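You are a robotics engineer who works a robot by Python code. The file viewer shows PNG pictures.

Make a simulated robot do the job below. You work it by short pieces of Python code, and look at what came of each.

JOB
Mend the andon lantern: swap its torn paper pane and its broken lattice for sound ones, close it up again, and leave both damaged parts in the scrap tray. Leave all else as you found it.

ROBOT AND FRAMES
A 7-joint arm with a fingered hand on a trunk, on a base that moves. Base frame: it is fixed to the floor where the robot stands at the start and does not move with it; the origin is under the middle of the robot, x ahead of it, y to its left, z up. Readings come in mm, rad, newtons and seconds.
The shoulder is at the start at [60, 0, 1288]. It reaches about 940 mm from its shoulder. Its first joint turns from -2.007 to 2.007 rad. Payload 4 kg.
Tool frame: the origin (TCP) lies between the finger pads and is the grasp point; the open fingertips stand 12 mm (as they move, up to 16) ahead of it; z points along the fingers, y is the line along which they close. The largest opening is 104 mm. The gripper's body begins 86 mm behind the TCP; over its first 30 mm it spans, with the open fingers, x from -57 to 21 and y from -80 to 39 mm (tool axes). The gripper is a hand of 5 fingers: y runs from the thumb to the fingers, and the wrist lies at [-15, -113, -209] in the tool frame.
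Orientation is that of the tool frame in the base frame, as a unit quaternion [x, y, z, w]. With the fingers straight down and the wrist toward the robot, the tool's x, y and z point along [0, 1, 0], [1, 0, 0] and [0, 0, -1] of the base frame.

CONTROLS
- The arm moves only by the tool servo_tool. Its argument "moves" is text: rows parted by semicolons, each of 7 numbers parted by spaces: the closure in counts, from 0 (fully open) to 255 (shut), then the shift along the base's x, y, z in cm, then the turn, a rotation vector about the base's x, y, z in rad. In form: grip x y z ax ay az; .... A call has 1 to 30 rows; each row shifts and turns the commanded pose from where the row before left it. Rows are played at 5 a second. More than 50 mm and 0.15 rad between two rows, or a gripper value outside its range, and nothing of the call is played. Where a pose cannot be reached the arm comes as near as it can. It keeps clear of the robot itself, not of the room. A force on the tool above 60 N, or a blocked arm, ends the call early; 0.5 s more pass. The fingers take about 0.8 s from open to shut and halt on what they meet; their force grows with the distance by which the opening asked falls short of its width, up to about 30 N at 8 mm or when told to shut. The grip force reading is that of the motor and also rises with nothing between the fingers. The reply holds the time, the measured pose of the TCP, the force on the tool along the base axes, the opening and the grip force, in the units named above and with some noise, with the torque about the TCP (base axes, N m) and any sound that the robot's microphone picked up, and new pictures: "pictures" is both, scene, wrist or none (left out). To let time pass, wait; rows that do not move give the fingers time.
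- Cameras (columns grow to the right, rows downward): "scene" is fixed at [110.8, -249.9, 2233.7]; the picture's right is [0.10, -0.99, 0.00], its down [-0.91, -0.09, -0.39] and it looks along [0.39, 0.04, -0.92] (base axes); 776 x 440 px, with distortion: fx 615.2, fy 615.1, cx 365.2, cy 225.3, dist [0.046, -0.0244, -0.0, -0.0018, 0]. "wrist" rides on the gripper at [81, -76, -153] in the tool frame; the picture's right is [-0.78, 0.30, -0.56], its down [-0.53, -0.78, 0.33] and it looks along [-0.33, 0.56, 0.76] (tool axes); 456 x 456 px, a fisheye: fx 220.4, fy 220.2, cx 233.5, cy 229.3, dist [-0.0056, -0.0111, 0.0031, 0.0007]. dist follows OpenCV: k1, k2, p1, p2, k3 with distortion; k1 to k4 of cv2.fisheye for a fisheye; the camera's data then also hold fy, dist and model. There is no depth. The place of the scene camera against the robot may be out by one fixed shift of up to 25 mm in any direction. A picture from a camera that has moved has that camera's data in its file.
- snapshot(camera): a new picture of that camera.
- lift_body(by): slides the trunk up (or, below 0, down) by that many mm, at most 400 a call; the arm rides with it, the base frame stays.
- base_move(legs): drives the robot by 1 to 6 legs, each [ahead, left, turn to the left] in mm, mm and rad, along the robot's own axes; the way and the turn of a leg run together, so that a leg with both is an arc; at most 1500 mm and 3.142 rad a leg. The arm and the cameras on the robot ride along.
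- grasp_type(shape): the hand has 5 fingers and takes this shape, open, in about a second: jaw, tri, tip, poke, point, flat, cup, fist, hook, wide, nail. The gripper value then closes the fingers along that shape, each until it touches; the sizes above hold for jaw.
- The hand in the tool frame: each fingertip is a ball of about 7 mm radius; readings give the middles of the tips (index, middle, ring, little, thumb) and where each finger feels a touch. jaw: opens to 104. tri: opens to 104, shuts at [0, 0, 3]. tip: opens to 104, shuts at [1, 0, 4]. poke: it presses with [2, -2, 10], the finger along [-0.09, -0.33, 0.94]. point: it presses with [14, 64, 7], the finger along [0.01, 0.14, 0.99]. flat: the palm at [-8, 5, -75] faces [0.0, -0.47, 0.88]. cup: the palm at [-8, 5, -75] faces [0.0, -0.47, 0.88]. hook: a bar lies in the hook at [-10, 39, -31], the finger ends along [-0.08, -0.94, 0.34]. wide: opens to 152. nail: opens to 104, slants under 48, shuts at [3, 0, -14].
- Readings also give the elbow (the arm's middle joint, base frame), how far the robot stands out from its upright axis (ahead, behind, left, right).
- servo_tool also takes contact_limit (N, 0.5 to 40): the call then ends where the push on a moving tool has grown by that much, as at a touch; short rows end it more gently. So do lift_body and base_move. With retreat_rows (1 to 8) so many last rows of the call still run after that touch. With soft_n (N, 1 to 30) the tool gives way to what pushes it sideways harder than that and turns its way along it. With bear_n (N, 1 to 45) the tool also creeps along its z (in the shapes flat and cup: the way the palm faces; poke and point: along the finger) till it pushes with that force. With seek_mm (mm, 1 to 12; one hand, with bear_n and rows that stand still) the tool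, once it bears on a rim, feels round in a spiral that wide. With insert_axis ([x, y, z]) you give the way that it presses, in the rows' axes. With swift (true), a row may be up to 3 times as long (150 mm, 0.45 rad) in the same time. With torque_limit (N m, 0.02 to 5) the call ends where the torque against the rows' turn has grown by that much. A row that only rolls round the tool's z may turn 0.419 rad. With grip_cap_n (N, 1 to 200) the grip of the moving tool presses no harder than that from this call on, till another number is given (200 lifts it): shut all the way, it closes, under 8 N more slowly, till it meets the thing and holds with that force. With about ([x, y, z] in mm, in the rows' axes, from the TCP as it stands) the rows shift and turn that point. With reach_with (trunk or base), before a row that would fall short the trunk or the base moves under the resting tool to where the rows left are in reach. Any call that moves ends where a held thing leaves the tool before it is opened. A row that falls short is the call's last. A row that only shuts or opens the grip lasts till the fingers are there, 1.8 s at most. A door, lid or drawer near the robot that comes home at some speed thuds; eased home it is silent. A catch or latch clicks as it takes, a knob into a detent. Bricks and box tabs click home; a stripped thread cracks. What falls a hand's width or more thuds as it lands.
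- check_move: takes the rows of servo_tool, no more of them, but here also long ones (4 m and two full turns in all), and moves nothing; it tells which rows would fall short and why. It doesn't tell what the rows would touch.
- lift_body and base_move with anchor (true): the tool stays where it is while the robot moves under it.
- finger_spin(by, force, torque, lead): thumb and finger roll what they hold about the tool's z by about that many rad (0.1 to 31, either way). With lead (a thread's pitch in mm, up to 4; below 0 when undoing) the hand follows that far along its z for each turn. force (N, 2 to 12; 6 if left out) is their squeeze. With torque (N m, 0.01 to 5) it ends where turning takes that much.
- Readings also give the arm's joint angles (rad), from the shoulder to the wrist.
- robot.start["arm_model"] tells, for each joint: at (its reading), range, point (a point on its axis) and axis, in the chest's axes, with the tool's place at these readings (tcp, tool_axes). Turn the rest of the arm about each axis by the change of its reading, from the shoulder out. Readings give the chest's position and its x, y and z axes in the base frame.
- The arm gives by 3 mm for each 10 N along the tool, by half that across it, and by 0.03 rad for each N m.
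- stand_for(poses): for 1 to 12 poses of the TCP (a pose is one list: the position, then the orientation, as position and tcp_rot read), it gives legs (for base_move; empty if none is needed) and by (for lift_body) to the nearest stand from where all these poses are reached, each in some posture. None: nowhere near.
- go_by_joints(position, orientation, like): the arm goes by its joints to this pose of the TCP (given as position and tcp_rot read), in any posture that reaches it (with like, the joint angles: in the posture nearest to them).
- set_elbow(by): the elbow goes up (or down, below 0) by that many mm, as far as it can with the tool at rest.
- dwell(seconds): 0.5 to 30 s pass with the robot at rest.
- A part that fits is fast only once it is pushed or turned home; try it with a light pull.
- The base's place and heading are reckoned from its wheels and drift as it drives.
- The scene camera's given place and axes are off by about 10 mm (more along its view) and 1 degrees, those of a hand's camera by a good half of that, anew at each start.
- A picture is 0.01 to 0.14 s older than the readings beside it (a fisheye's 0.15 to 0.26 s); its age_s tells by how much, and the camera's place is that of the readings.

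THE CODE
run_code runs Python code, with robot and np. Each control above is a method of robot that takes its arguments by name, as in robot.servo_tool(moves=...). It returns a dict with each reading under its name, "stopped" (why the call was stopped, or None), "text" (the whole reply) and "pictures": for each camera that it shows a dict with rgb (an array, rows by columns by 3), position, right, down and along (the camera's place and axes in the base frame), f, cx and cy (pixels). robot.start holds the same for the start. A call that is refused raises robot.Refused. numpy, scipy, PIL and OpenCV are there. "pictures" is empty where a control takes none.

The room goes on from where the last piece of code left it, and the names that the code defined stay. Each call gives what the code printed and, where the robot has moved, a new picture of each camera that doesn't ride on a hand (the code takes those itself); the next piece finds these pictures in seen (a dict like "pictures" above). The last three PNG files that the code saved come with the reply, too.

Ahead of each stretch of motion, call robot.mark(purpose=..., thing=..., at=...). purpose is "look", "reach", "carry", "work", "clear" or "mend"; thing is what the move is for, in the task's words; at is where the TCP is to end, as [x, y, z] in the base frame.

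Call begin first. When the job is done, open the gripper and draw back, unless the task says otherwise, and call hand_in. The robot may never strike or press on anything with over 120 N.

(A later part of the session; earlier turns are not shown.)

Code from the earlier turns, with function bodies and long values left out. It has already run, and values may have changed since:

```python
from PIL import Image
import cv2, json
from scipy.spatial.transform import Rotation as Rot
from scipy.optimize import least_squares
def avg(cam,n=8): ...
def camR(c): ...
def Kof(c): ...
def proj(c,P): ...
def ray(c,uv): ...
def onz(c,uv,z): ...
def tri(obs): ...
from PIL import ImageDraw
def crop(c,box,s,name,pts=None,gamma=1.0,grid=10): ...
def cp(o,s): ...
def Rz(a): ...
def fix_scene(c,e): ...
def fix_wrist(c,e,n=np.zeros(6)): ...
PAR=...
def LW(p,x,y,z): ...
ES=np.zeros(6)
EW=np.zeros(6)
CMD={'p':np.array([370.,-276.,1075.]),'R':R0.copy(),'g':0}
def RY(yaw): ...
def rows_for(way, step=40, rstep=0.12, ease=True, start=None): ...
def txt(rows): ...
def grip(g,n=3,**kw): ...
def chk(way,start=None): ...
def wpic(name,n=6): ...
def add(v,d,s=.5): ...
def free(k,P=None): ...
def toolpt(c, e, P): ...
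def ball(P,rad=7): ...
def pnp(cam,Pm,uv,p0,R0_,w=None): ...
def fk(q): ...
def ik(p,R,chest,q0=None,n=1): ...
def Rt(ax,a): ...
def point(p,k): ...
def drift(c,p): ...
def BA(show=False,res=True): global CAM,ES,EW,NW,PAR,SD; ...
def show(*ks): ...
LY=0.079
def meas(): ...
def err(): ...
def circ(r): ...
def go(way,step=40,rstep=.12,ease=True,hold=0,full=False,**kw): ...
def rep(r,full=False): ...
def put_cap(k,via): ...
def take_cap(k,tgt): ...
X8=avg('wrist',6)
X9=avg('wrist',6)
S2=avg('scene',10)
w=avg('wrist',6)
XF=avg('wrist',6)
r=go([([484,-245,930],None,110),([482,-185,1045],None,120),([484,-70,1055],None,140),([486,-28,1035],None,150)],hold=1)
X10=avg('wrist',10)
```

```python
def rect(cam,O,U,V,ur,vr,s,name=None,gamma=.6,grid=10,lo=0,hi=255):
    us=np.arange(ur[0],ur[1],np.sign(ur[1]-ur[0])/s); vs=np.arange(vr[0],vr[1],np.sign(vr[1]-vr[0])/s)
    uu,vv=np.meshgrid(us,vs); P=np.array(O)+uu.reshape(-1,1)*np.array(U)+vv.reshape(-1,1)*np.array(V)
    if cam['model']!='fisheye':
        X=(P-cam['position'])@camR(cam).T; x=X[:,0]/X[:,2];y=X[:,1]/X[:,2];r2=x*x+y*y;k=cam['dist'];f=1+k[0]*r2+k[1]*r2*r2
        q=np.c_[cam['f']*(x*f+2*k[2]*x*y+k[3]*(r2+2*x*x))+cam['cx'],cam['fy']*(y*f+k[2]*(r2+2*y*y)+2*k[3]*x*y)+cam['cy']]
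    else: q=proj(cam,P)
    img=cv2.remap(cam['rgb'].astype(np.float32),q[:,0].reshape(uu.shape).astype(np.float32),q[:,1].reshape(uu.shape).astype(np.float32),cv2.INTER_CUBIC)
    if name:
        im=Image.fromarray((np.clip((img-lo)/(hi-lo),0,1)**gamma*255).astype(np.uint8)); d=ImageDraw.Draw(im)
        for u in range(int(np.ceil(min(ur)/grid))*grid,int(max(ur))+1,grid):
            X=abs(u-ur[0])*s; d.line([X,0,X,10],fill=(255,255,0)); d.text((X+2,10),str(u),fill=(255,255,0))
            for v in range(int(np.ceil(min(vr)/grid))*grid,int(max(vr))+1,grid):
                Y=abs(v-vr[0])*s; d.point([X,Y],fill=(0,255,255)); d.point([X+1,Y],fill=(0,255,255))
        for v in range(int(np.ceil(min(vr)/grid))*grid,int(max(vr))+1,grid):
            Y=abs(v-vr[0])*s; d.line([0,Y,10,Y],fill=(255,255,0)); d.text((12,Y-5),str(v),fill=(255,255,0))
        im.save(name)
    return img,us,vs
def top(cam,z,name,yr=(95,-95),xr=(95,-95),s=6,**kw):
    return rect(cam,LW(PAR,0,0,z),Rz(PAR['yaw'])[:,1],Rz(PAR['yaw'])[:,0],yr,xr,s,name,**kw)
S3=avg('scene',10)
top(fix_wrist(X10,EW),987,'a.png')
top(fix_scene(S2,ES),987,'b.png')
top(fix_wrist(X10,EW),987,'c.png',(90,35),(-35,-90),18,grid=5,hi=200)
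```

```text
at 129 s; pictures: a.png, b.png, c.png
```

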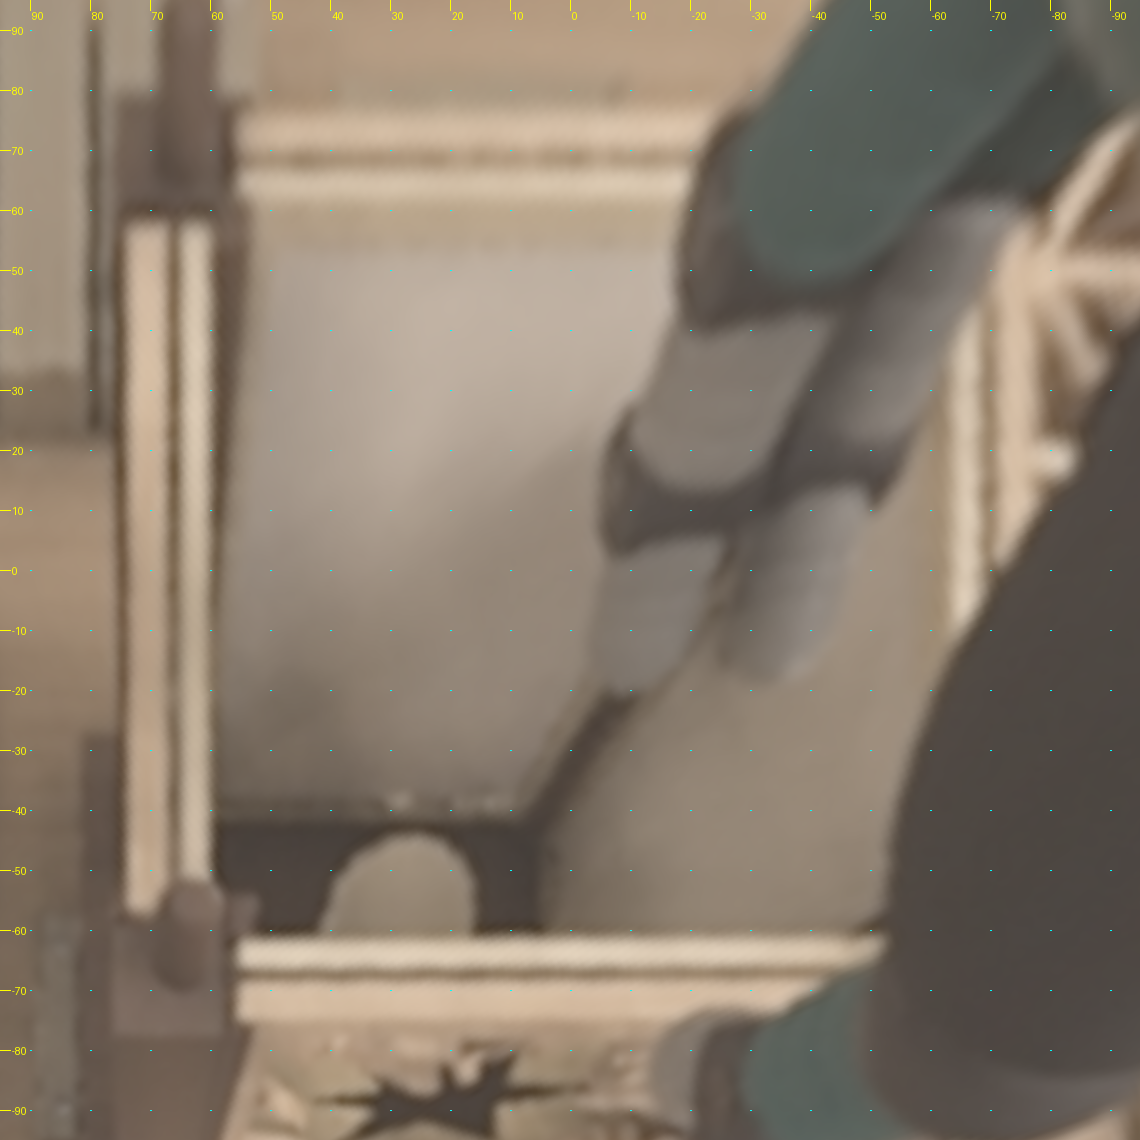

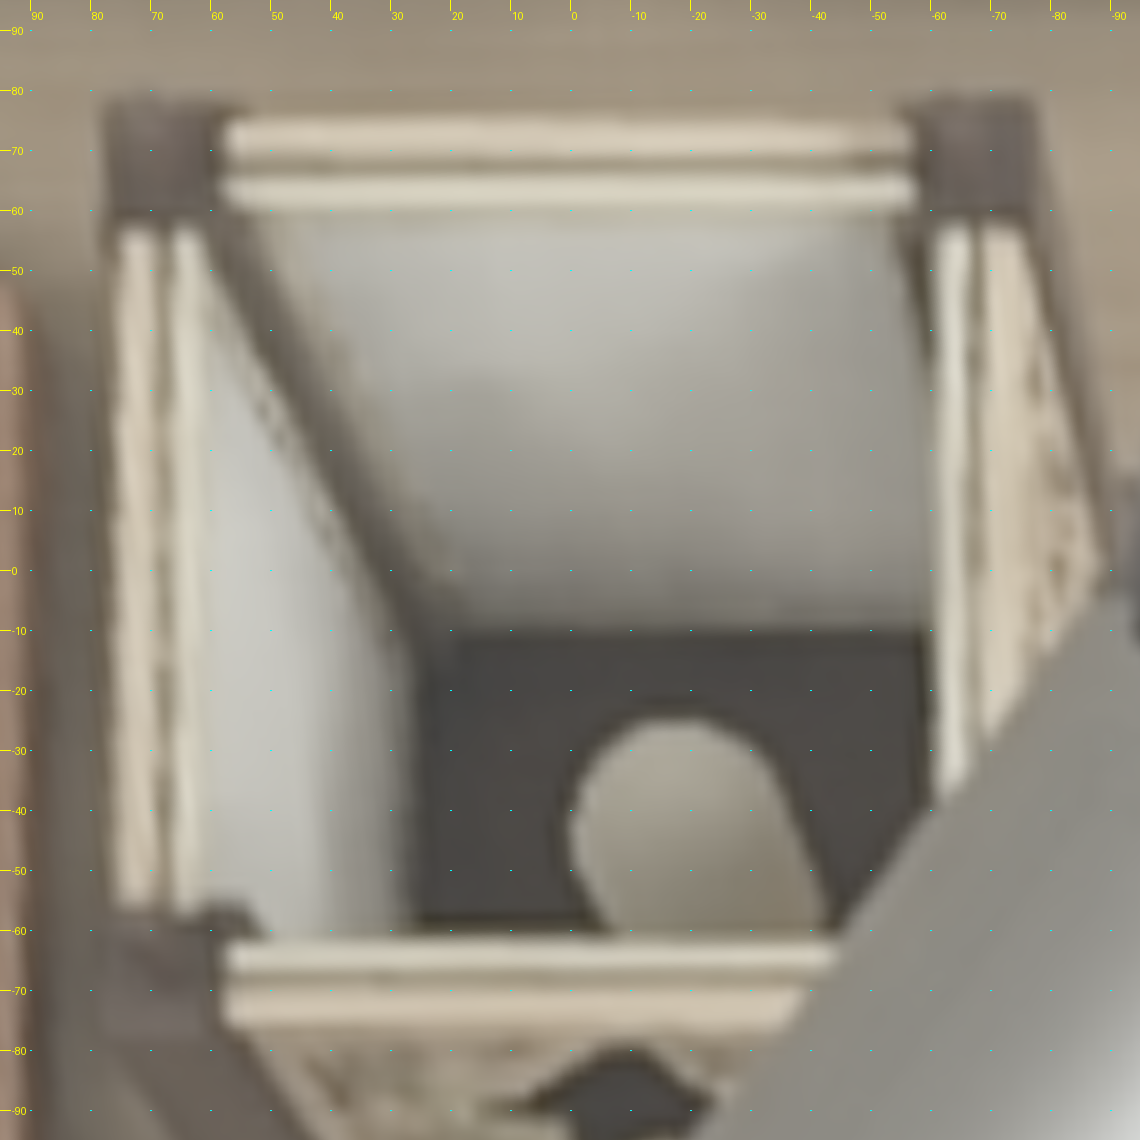

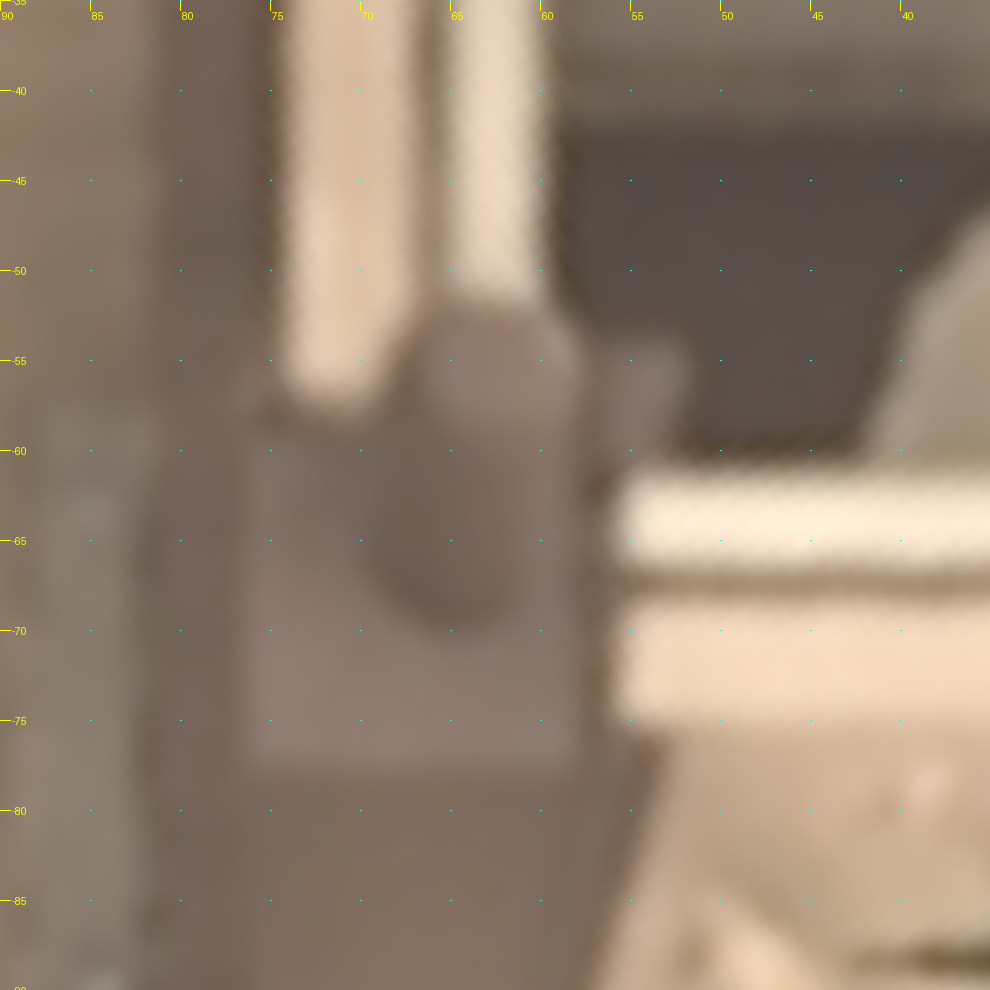

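```python
T=LW(PAR,-68.3,-1.8,981.0); print(T)
r=go([([T[0]+1,T[1],998],None,165)],step=18,ease=False)
e=err()
r=go([(T-e*[.7,.7,.5],None,165)],step=6,ease=False,contact_limit=3)
r=grip(255,n=3,grip_cap_n=8)
OLD_PICK=dict(cmd=CMD['p'].copy(),meas=meas(),tips=np.array(r['fingertips']))
X11=avg('wrist',8); crop(X11,(120,110,320,330),5,'a.png',gamma=.65)
```

```text
[485.  -28.2 981. ]
t 129.9  pos [485.4, -29.5, 999.1] err [-0.6 -1.3  1.1] rerr [-1.2 -4.3 -1.2] F [0.0, -1.2, -1.0] T [0.0, -0.04, 0.01] w 35.3 ff 0.1
t 131.4  pos [485.9, -29.0, 981.5] err [ 0.5 -1.7  1. ] rerr [-2.7 -2.9 -1.2] F [-0.7, -0.2, 0.7] T [-0.01, 0.03, 0.0] w 35.6 ff 0.1
t 134.6  pos [485.9, -28.8, 981.6] err [ 0.5 -1.5  1.1] rerr [-2.7 -2.9 -4. ] F [-0.2, -0.8, 2.3] T [-0.02, 0.02, -0.05] w 4.9 ff 8.0
    {'mean force': [-0.09, -0.21, 0.7], 'touch': [[8.5, 2.2, 4.9], [-9.1, 1.7, 4.2], None, None, [-0.3, -10.1, 3.0]]}
   tips [[9.3, 6.2, 4.6], [-8.5, 8.4, 4.4], [-25.1, -4.8, -66.1], [-36.7, -5.0, -71.5], [0.3, -15.0, 3.7]]
at 135 s; pictures: scene, a.png
```

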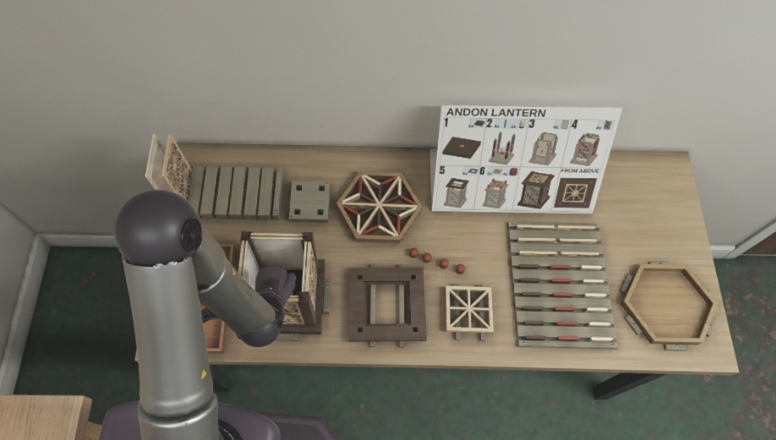

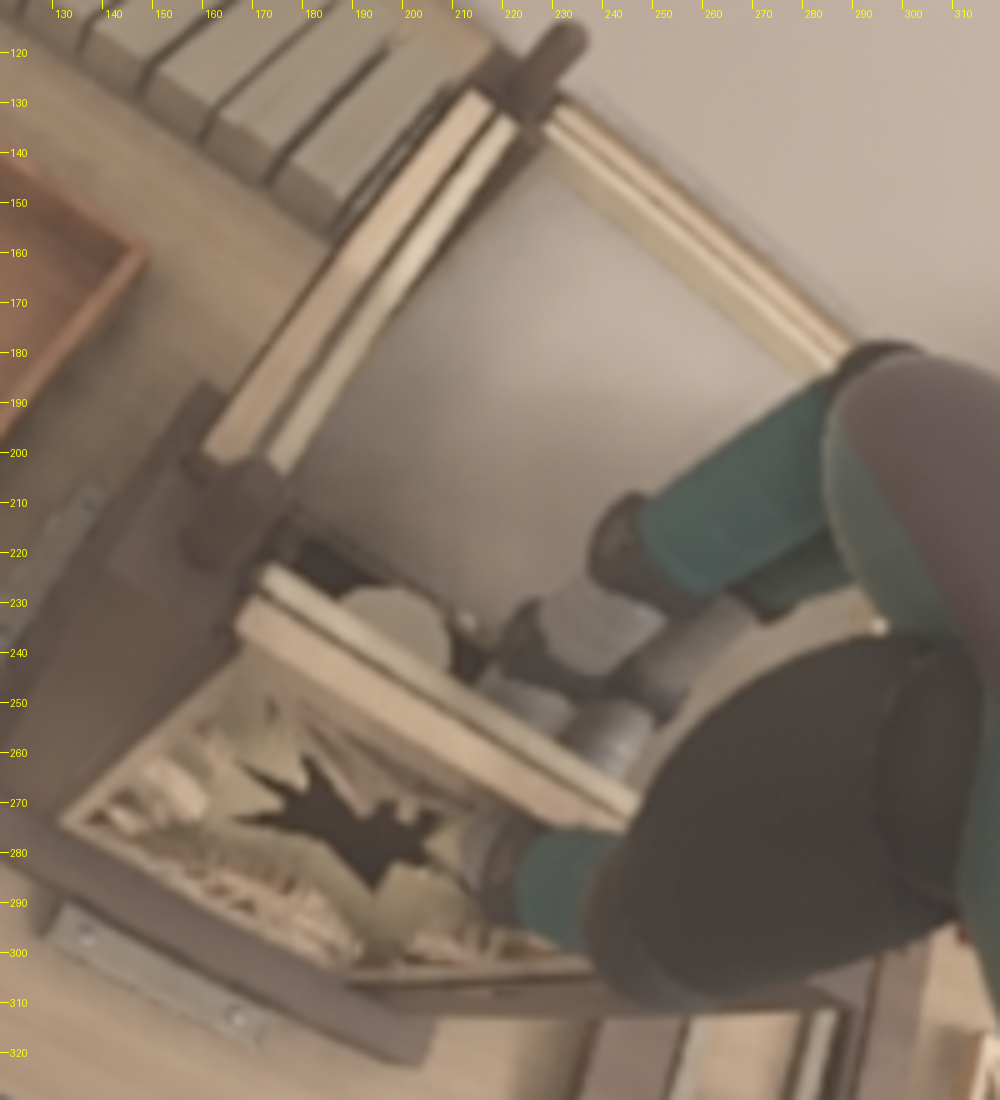

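```python
top(fix_wrist(X11,EW),987,'a.png')
top(fix_wrist(X11,EW),987,'c.png',(90,35),(-35,-90),18,grid=5,hi=200)
crop(X11,(195,225,265,305),12,'b.png',gamma=.65,pts=toolpt(X11,EW,sum([ball(r['fingertips'][i]) for i in (0,1,4)],[])))
```

```text
at 135 s; pictures: a.png, c.png, b.png
```

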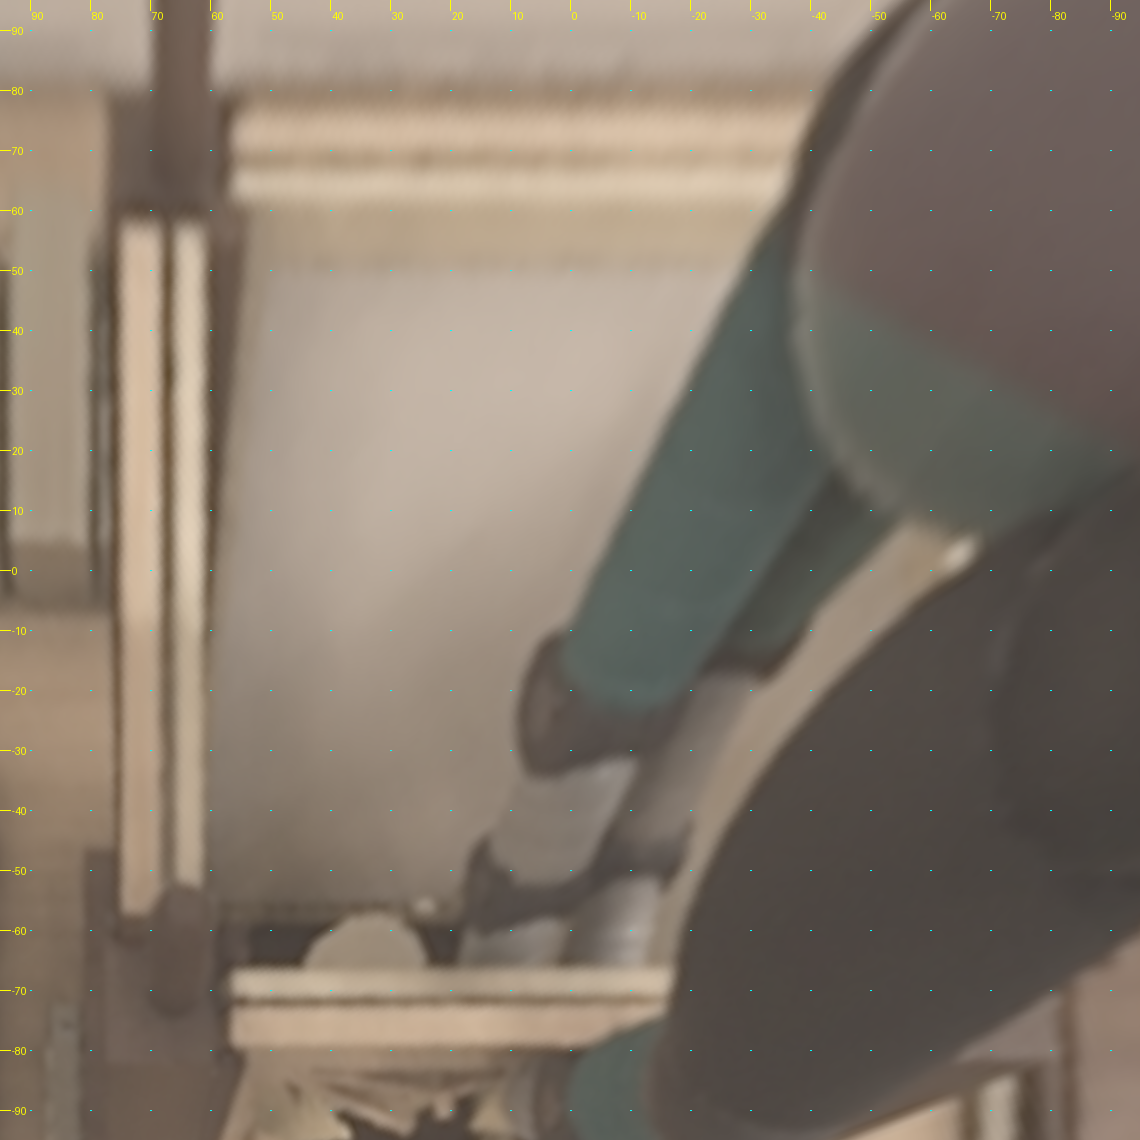

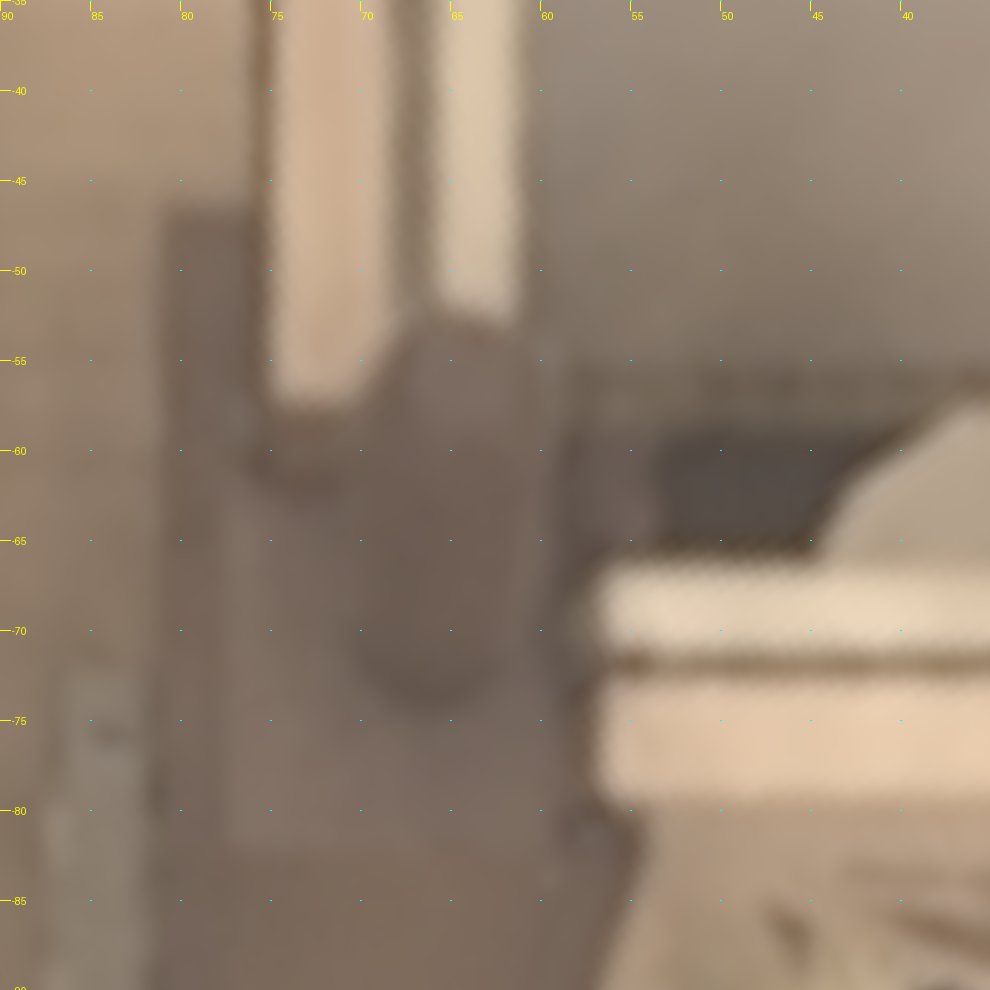

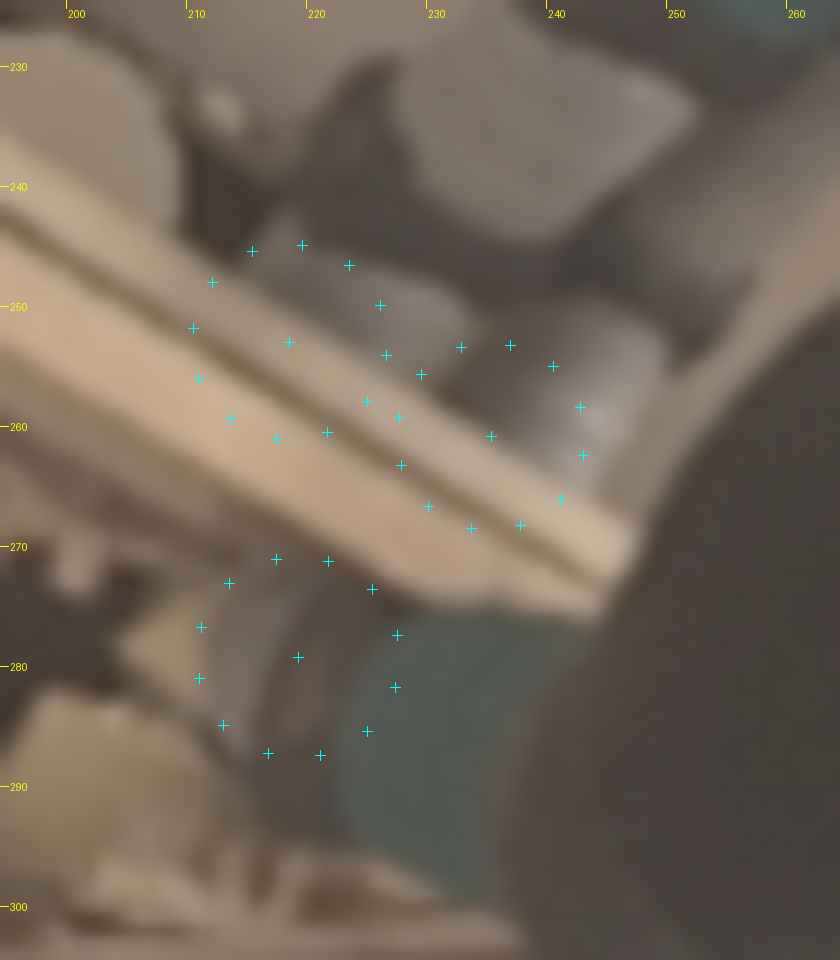

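```python
UX=Rz(LY)[:,0];UY=Rz(LY)[:,1];UZ=np.array([0,0,1.])
robot.mark(purpose='work',thing='broken lattice and torn paper pane, drawn up out of their grooves',at=[490,-28,1195])
r=go([(CMD['p']+4.2*UX+UZ*1,None,255),(CMD['p']+4.2*UX+UZ*20,None,255)],step=4,ease=False,contact_limit=7,hold=2)
print(r['fingertips'])
X12=avg('wrist',8); crop(X12,(120,110,320,330),5,'a.png',gamma=.65)
top(fix_wrist(X12,EW),987,'c.png',(90,35),(-35,-90),14,grid=5,hi=200)
```

```text
t 136.3  pos [489.7, -27.7, 999.4] err [ 0.1 -0.8 -1.1] rerr [-2.7 -2.9 -4. ] F [-0.6, -0.2, -1.6] T [0.0, 0.0, 0.02] w 3.8 ff 8.4
    {'mean force': [0.03, -0.17, -1.37], 'touch': [[8.9, 1.5, 4.6], [-8.2, 2.7, 4.3], None, None, [0.1, -9.8, 3.1]]}
[[8.9, 7.6, 4.8], [-7.9, 8.1, 4.2], [-24.9, -3.4, -65.5], [-36.7, -5.0, -71.5], [0.3, -15.0, 3.7]]
at 138 s; pictures: scene, a.png, c.png
```

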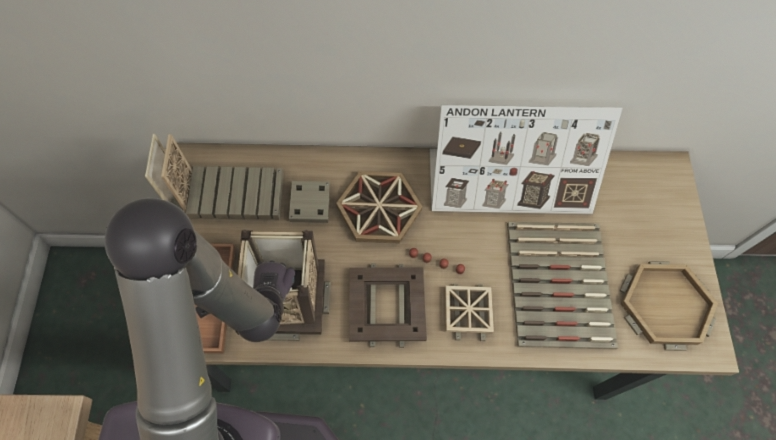

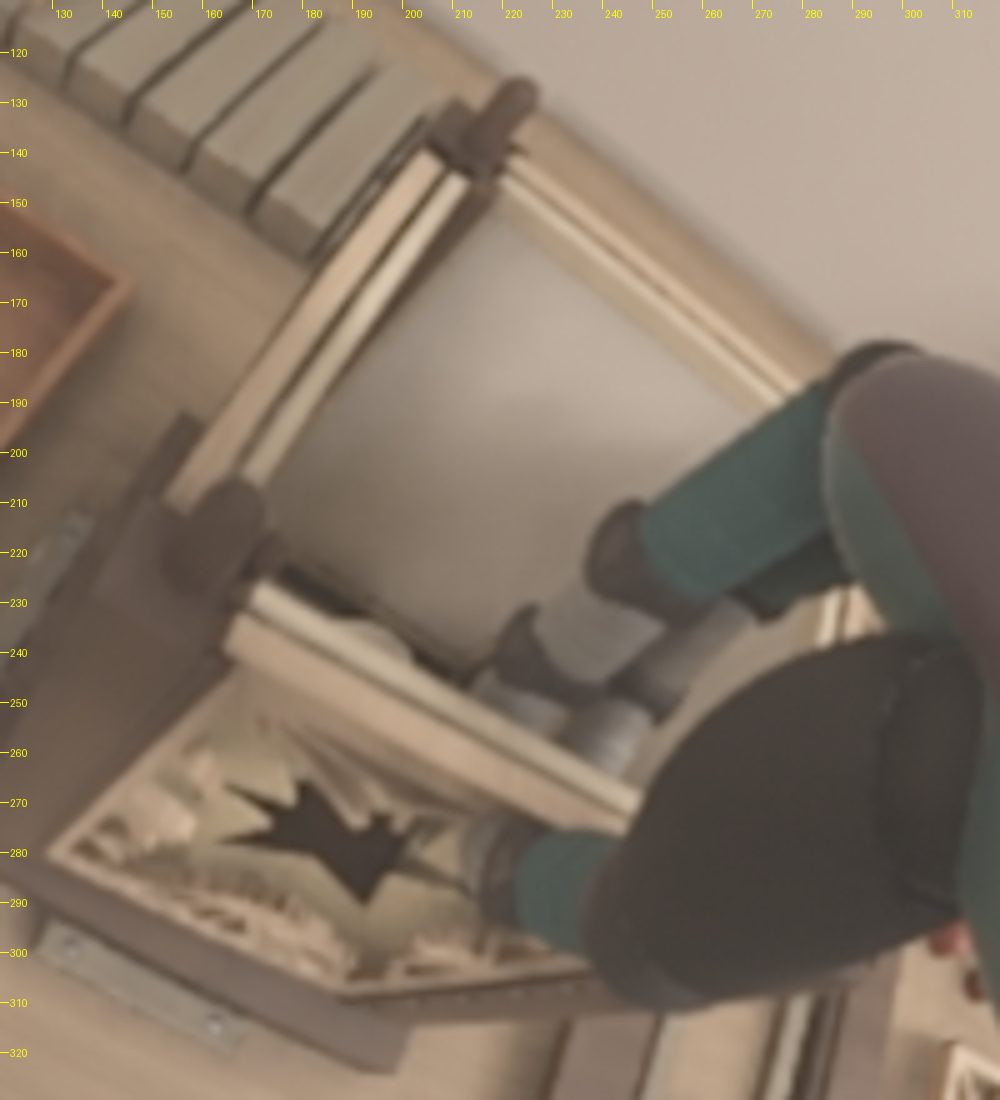

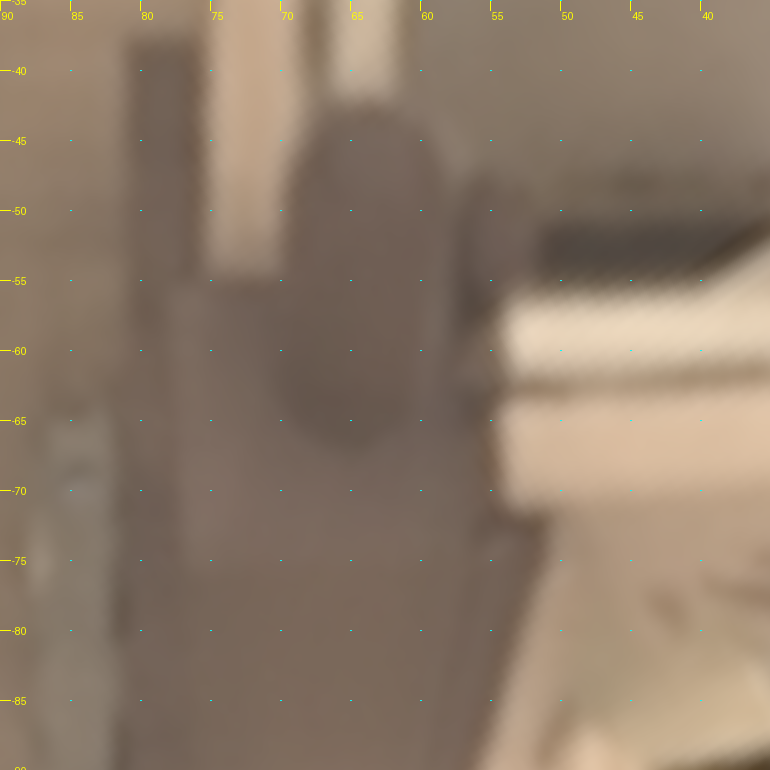

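```python
crop(X12,(95,180,260,340),7,'a.png',gamma=.55)
crop(X11,(95,180,260,340),7,'b.png',gamma=.55)
S4=avg('scene',10)
A=np.concatenate([S3['rgb'][220:345,270:335],S4['rgb'][220:345,270:335]],1)
Image.fromarray(((A/255)**.6*255).astype(np.uint8)).resize((130*9,125*9),Image.BICUBIC).save('c.png')
```

```text
at 138 s; pictures: a.png, b.png, c.png
```

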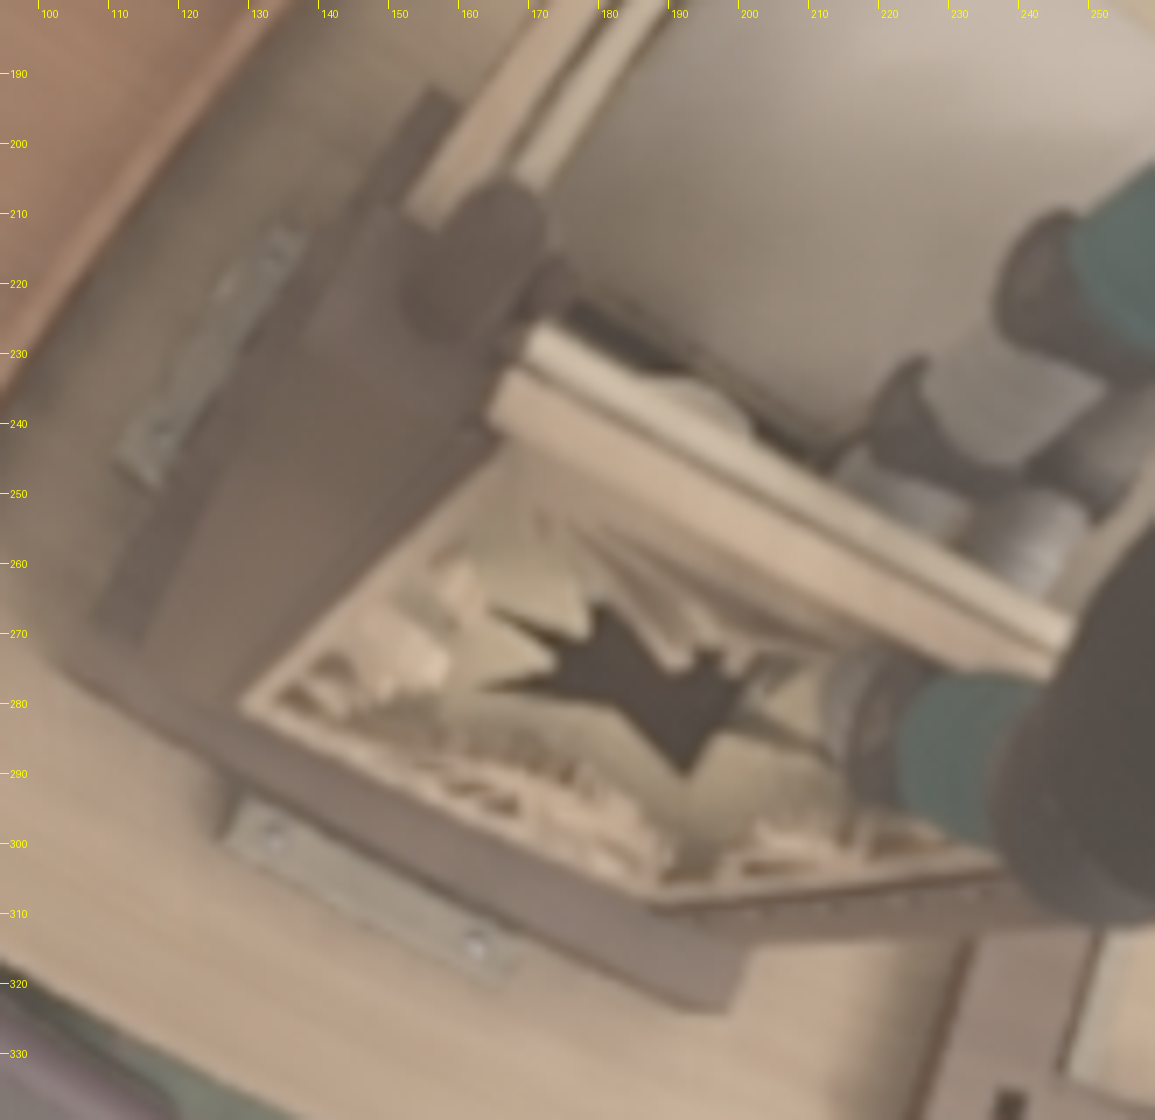

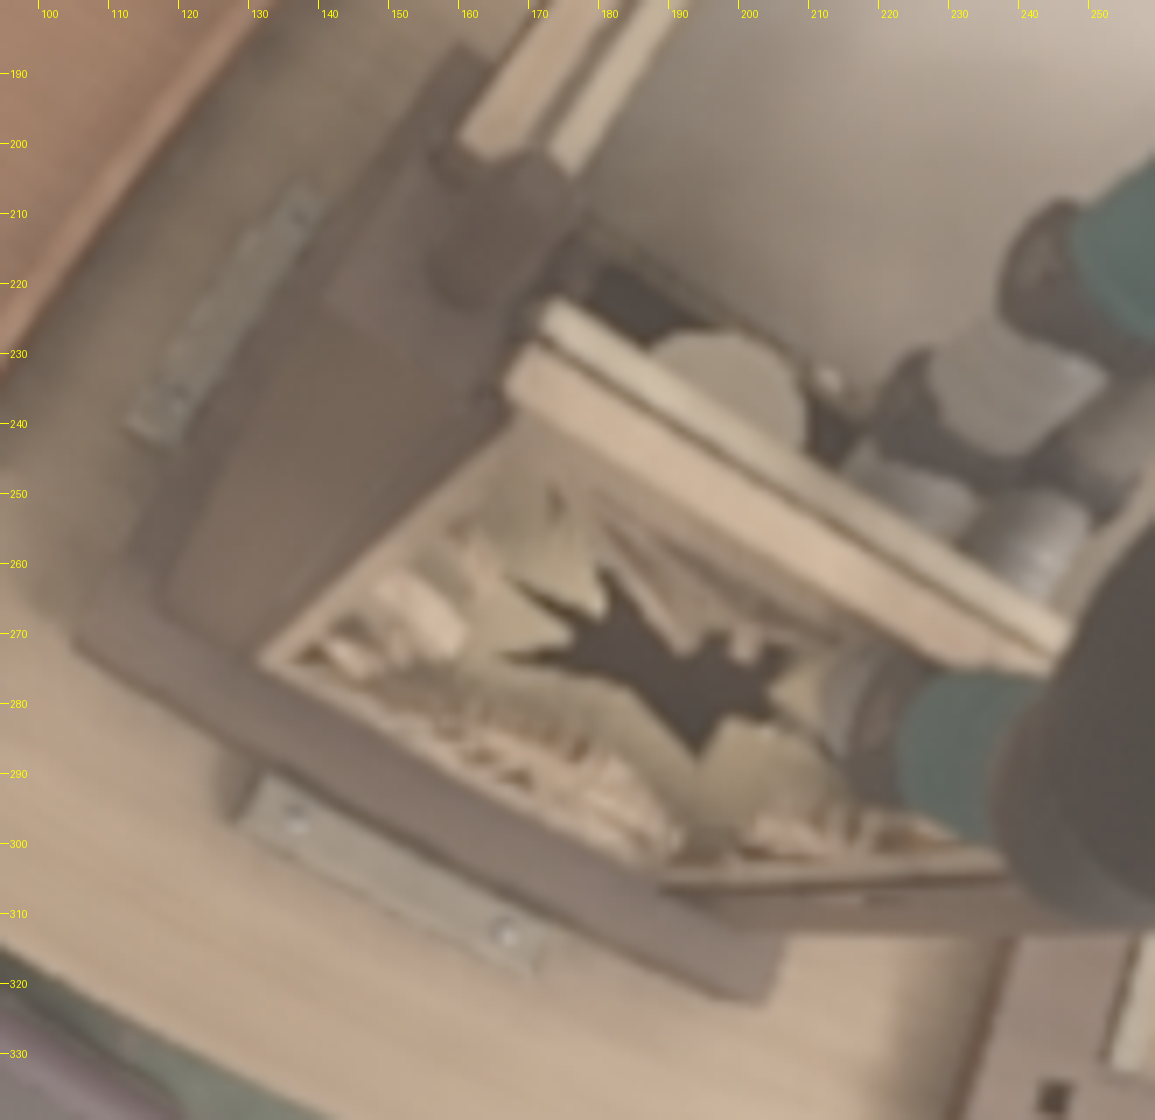

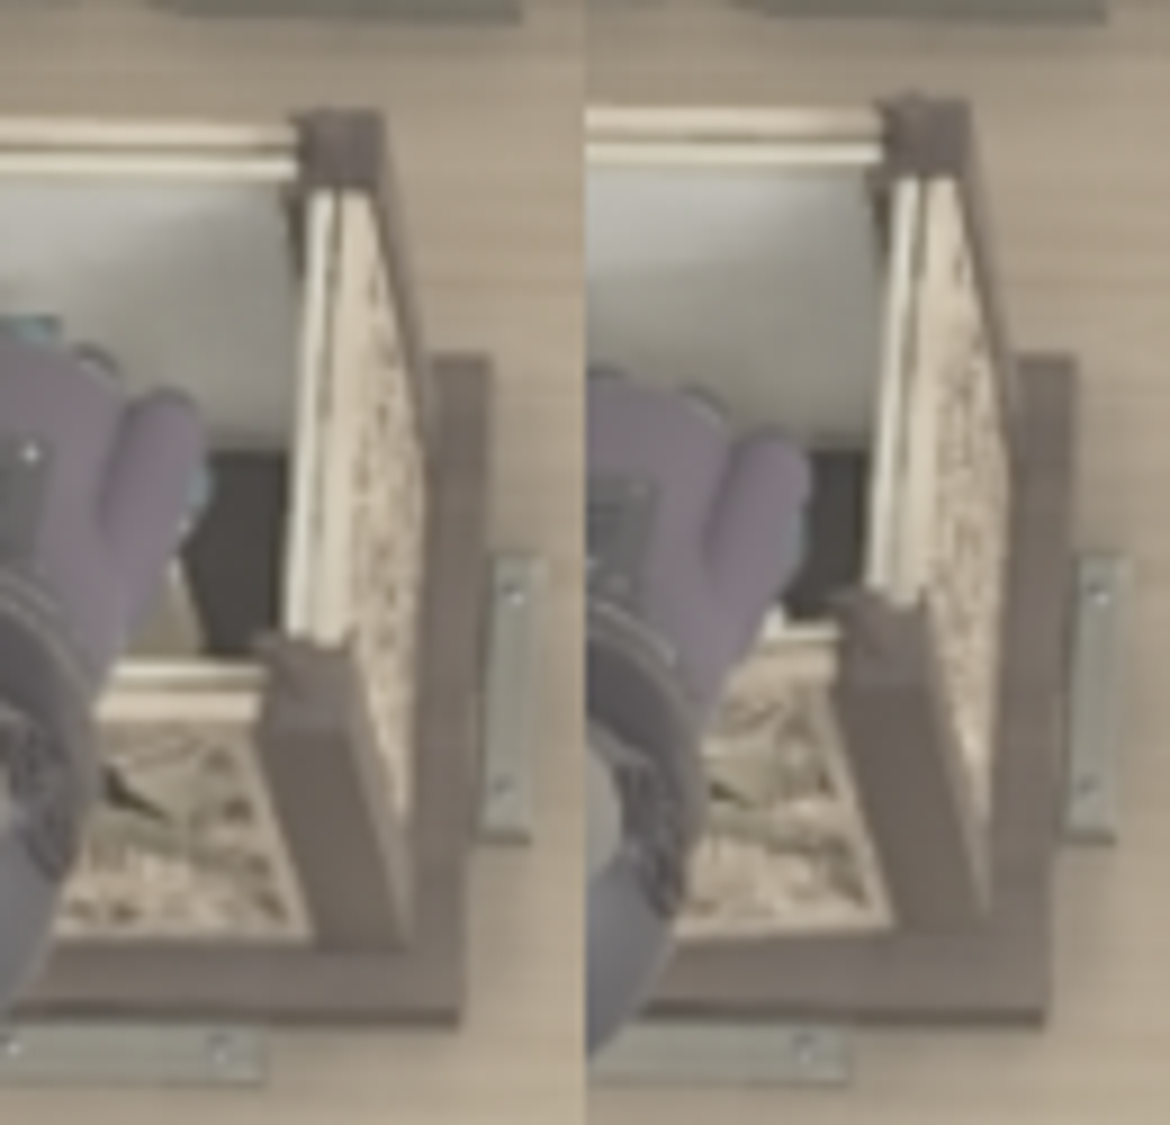

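```python
from scipy.ndimage import map_coordinates, gaussian_filter
def gray(c,s=0): 
    g=c['rgb'].mean(2); return gaussian_filter(g,s) if s else g
def samp(g,uv): return map_coordinates(g,[uv[:,1],uv[:,0]],order=1,mode='nearest')
def L2W(P): return np.array([PAR['cx'],PAR['cy'],0])+np.atleast_2d(P)@Rz(PAR['yaw']).T
def W2L(P): return (np.atleast_2d(P)-np.array([PAR['cx'],PAR['cy'],0]))@Rz(PAR['yaw'])
cA=fix_wrist(X11,EW)
# points on the lattice face and the pane tops, as they stood in X11
yy,zz=np.meshgrid(np.arange(-52,56,1.5),np.arange(788,985,2.5)); face=np.c_[-75.3-4*(zz.ravel()-790)/197,yy.ravel(),zz.ravel()]
xx,yy=np.meshgrid(np.arange(-80,-67,.7),np.arange(-10,59,1.)); topf=np.c_[xx.ravel(),yy.ravel(),np.full(xx.size,987.)]
PM=np.r_[face,topf]; uv=proj(cA,L2W(PM))
keep=~((uv[:,0]>206)&(uv[:,1]>268)&(uv[:,1]<303))&(uv[:,0]<236); PM=PM[keep]; uvA=uv[keep]
def track(c,x0):
    cB=fix_wrist(c,EW); piv=np.array([-79.3,0,978]); x=np.array(x0,float)
    for s in (2.5,1.5,.8):
        ga=samp(gray(X11,s),uvA); gb=gray(c,s)
        def f(x):
            P=(PM-piv)@Rot.from_rotvec(x[3:6]).as_matrix().T+piv+x[:3]
            v=samp(gb,proj(cB,L2W(P))); A=np.c_[v,np.ones(len(v))]
            return A@np.linalg.lstsq(A,ga,rcond=None)[0]-ga
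        so=least_squares(f,x,x_scale=[1,1,1,.005,.005,.005],loss='soft_l1',f_scale=5,diff_step=None); x=so.x
    Tm=lambda P:(np.atleast_2d(P)-piv)@Rot.from_rotvec(x[3:6]).as_matrix().T+piv+x[:3]
    print('shift',x[:3],'rot deg',np.degrees(x[3:]),'rms',np.sqrt(np.mean(so.fun**2)).round(1))
    print('feet L,R',Tm([[-66.2,66.2,790],[-66.2,-66.2,790]]),'tips',Tm([[-66,66.2,776],[-66,-66.2,776]]),'tops',Tm([[-70.5,66.2,987],[-70.5,-66.2,987]]))
    return x,Tm
x12,T12=track(X12,[4,0,18,0,.03,.04])
for c,nm,z in((X12,'a.png',790),(X11,'b.png',790)): top(fix_wrist(c,EW),z,nm,(110,-110),(-20,-130),5,hi=200)
```

```text
shift [ 4.  -0.7 16.7] rot deg [-0.1  2.7  3.2] rms 7.3
feet L,R [[-74.8  65.5 806.3]
 [-67.5 -66.7 806.4]] tips [[-75.3  65.5 792.3]
 [-67.9 -66.7 792.4]] tops [[ -69.8   65.9 1003.3]
 [ -62.5  -66.3 1003.4]]
at 138 s; pictures: a.png, b.png
```

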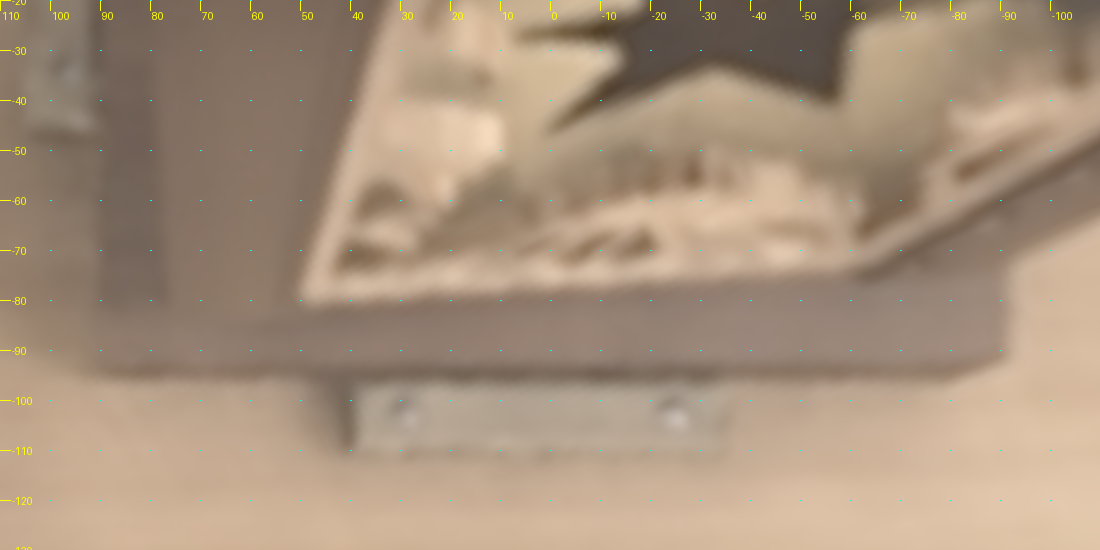

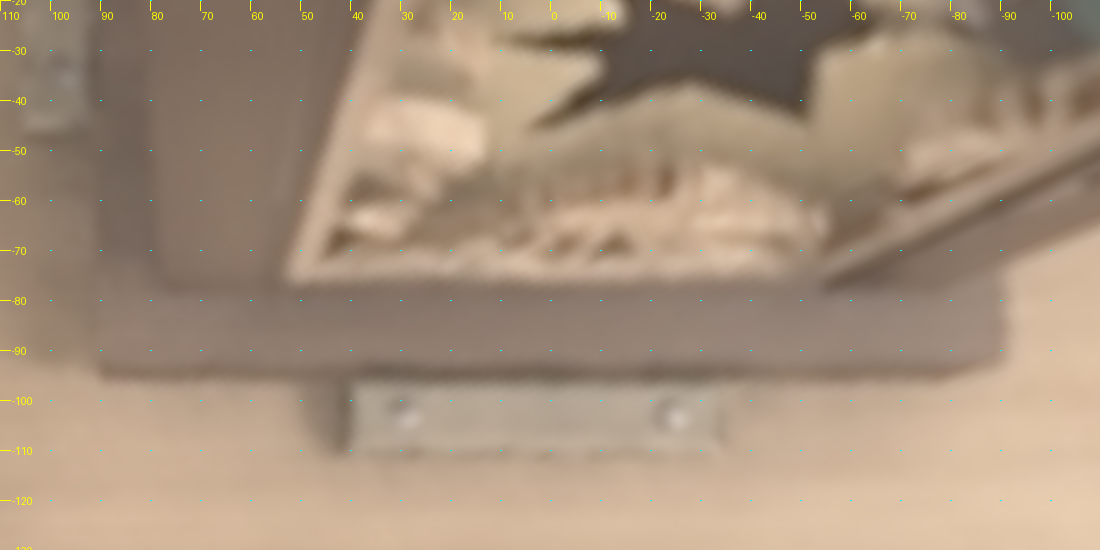

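```python
def kabsch(A,B):
    a=A.mean(0);b=B.mean(0);U,s,Vt=np.linalg.svd((A-a).T@(B-b));D=np.diag([1,1,np.sign(np.linalg.det(Vt.T@U.T))]);R=Vt.T@D@U.T;return R,b-R@a
KP=np.array([[-66.2,66.2,790],[-66.2,-66.2,790],[-70.5,66.2,987],[-70.5,-66.2,987]])
def fixmove(Tm,want_x):
    A=Tm(KP); B=A.copy(); B[:,0]=want_x
    R,t=kabsch(L2W(A),L2W(B)); m=meas()
    print('rot',np.degrees(Rot.from_matrix(R).as_rotvec()),'tcp shift',R@m+t-m)
    return CMD['p']+(R@m+t-m),R@CMD['R']
robot.mark(purpose='mend',thing='two near posts, lifted with the panes, back into their mortises',at=[489,-28,982])
p,R=fixmove(T12,[-66.2,-66.2,-66.2,-66.2])
r=go([(p,R,255)],step=1.0,rstep=.012,ease=False,contact_limit=3,hold=1)
X13=avg('wrist',8); x13,T13=track(X13,[4,0,17,0,.02,.0])
crop(X13,(95,180,260,340),7,'a.png',gamma=.55)
```

```text
rot [ 0.1 -1.5 -3.2] tcp shift [-0.  -0.2  0.1]
t 139.4  pos [489.8, -27.5, 999.7] err [ 0.2 -0.4 -0.8] rerr [-0.8  0.   4.7] F [-0.1, 0.2, -1.6] T [-0.04, -0.02, 0.03] w 3.9 ff 7.7
    {'touch': [[9.4, 0.9, 4.1], [-9.5, 2.8, 3.5], None, None, [0.9, -10.1, 3.6]]}
shift [ 4.9  0.1 16.8] rot deg [0.2 2.6 2.4] rms 7.8
feet L,R [[-72.6  67.2 806.7]
 [-67.  -65.  806.1]] tips [[-73.   67.3 792.7]
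 [-67.4 -65.  792.1]] tops [[ -68.    66.6 1003.7]
 [ -62.4  -65.7 1003.1]]
at 140 s; pictures: scene, a.png
```

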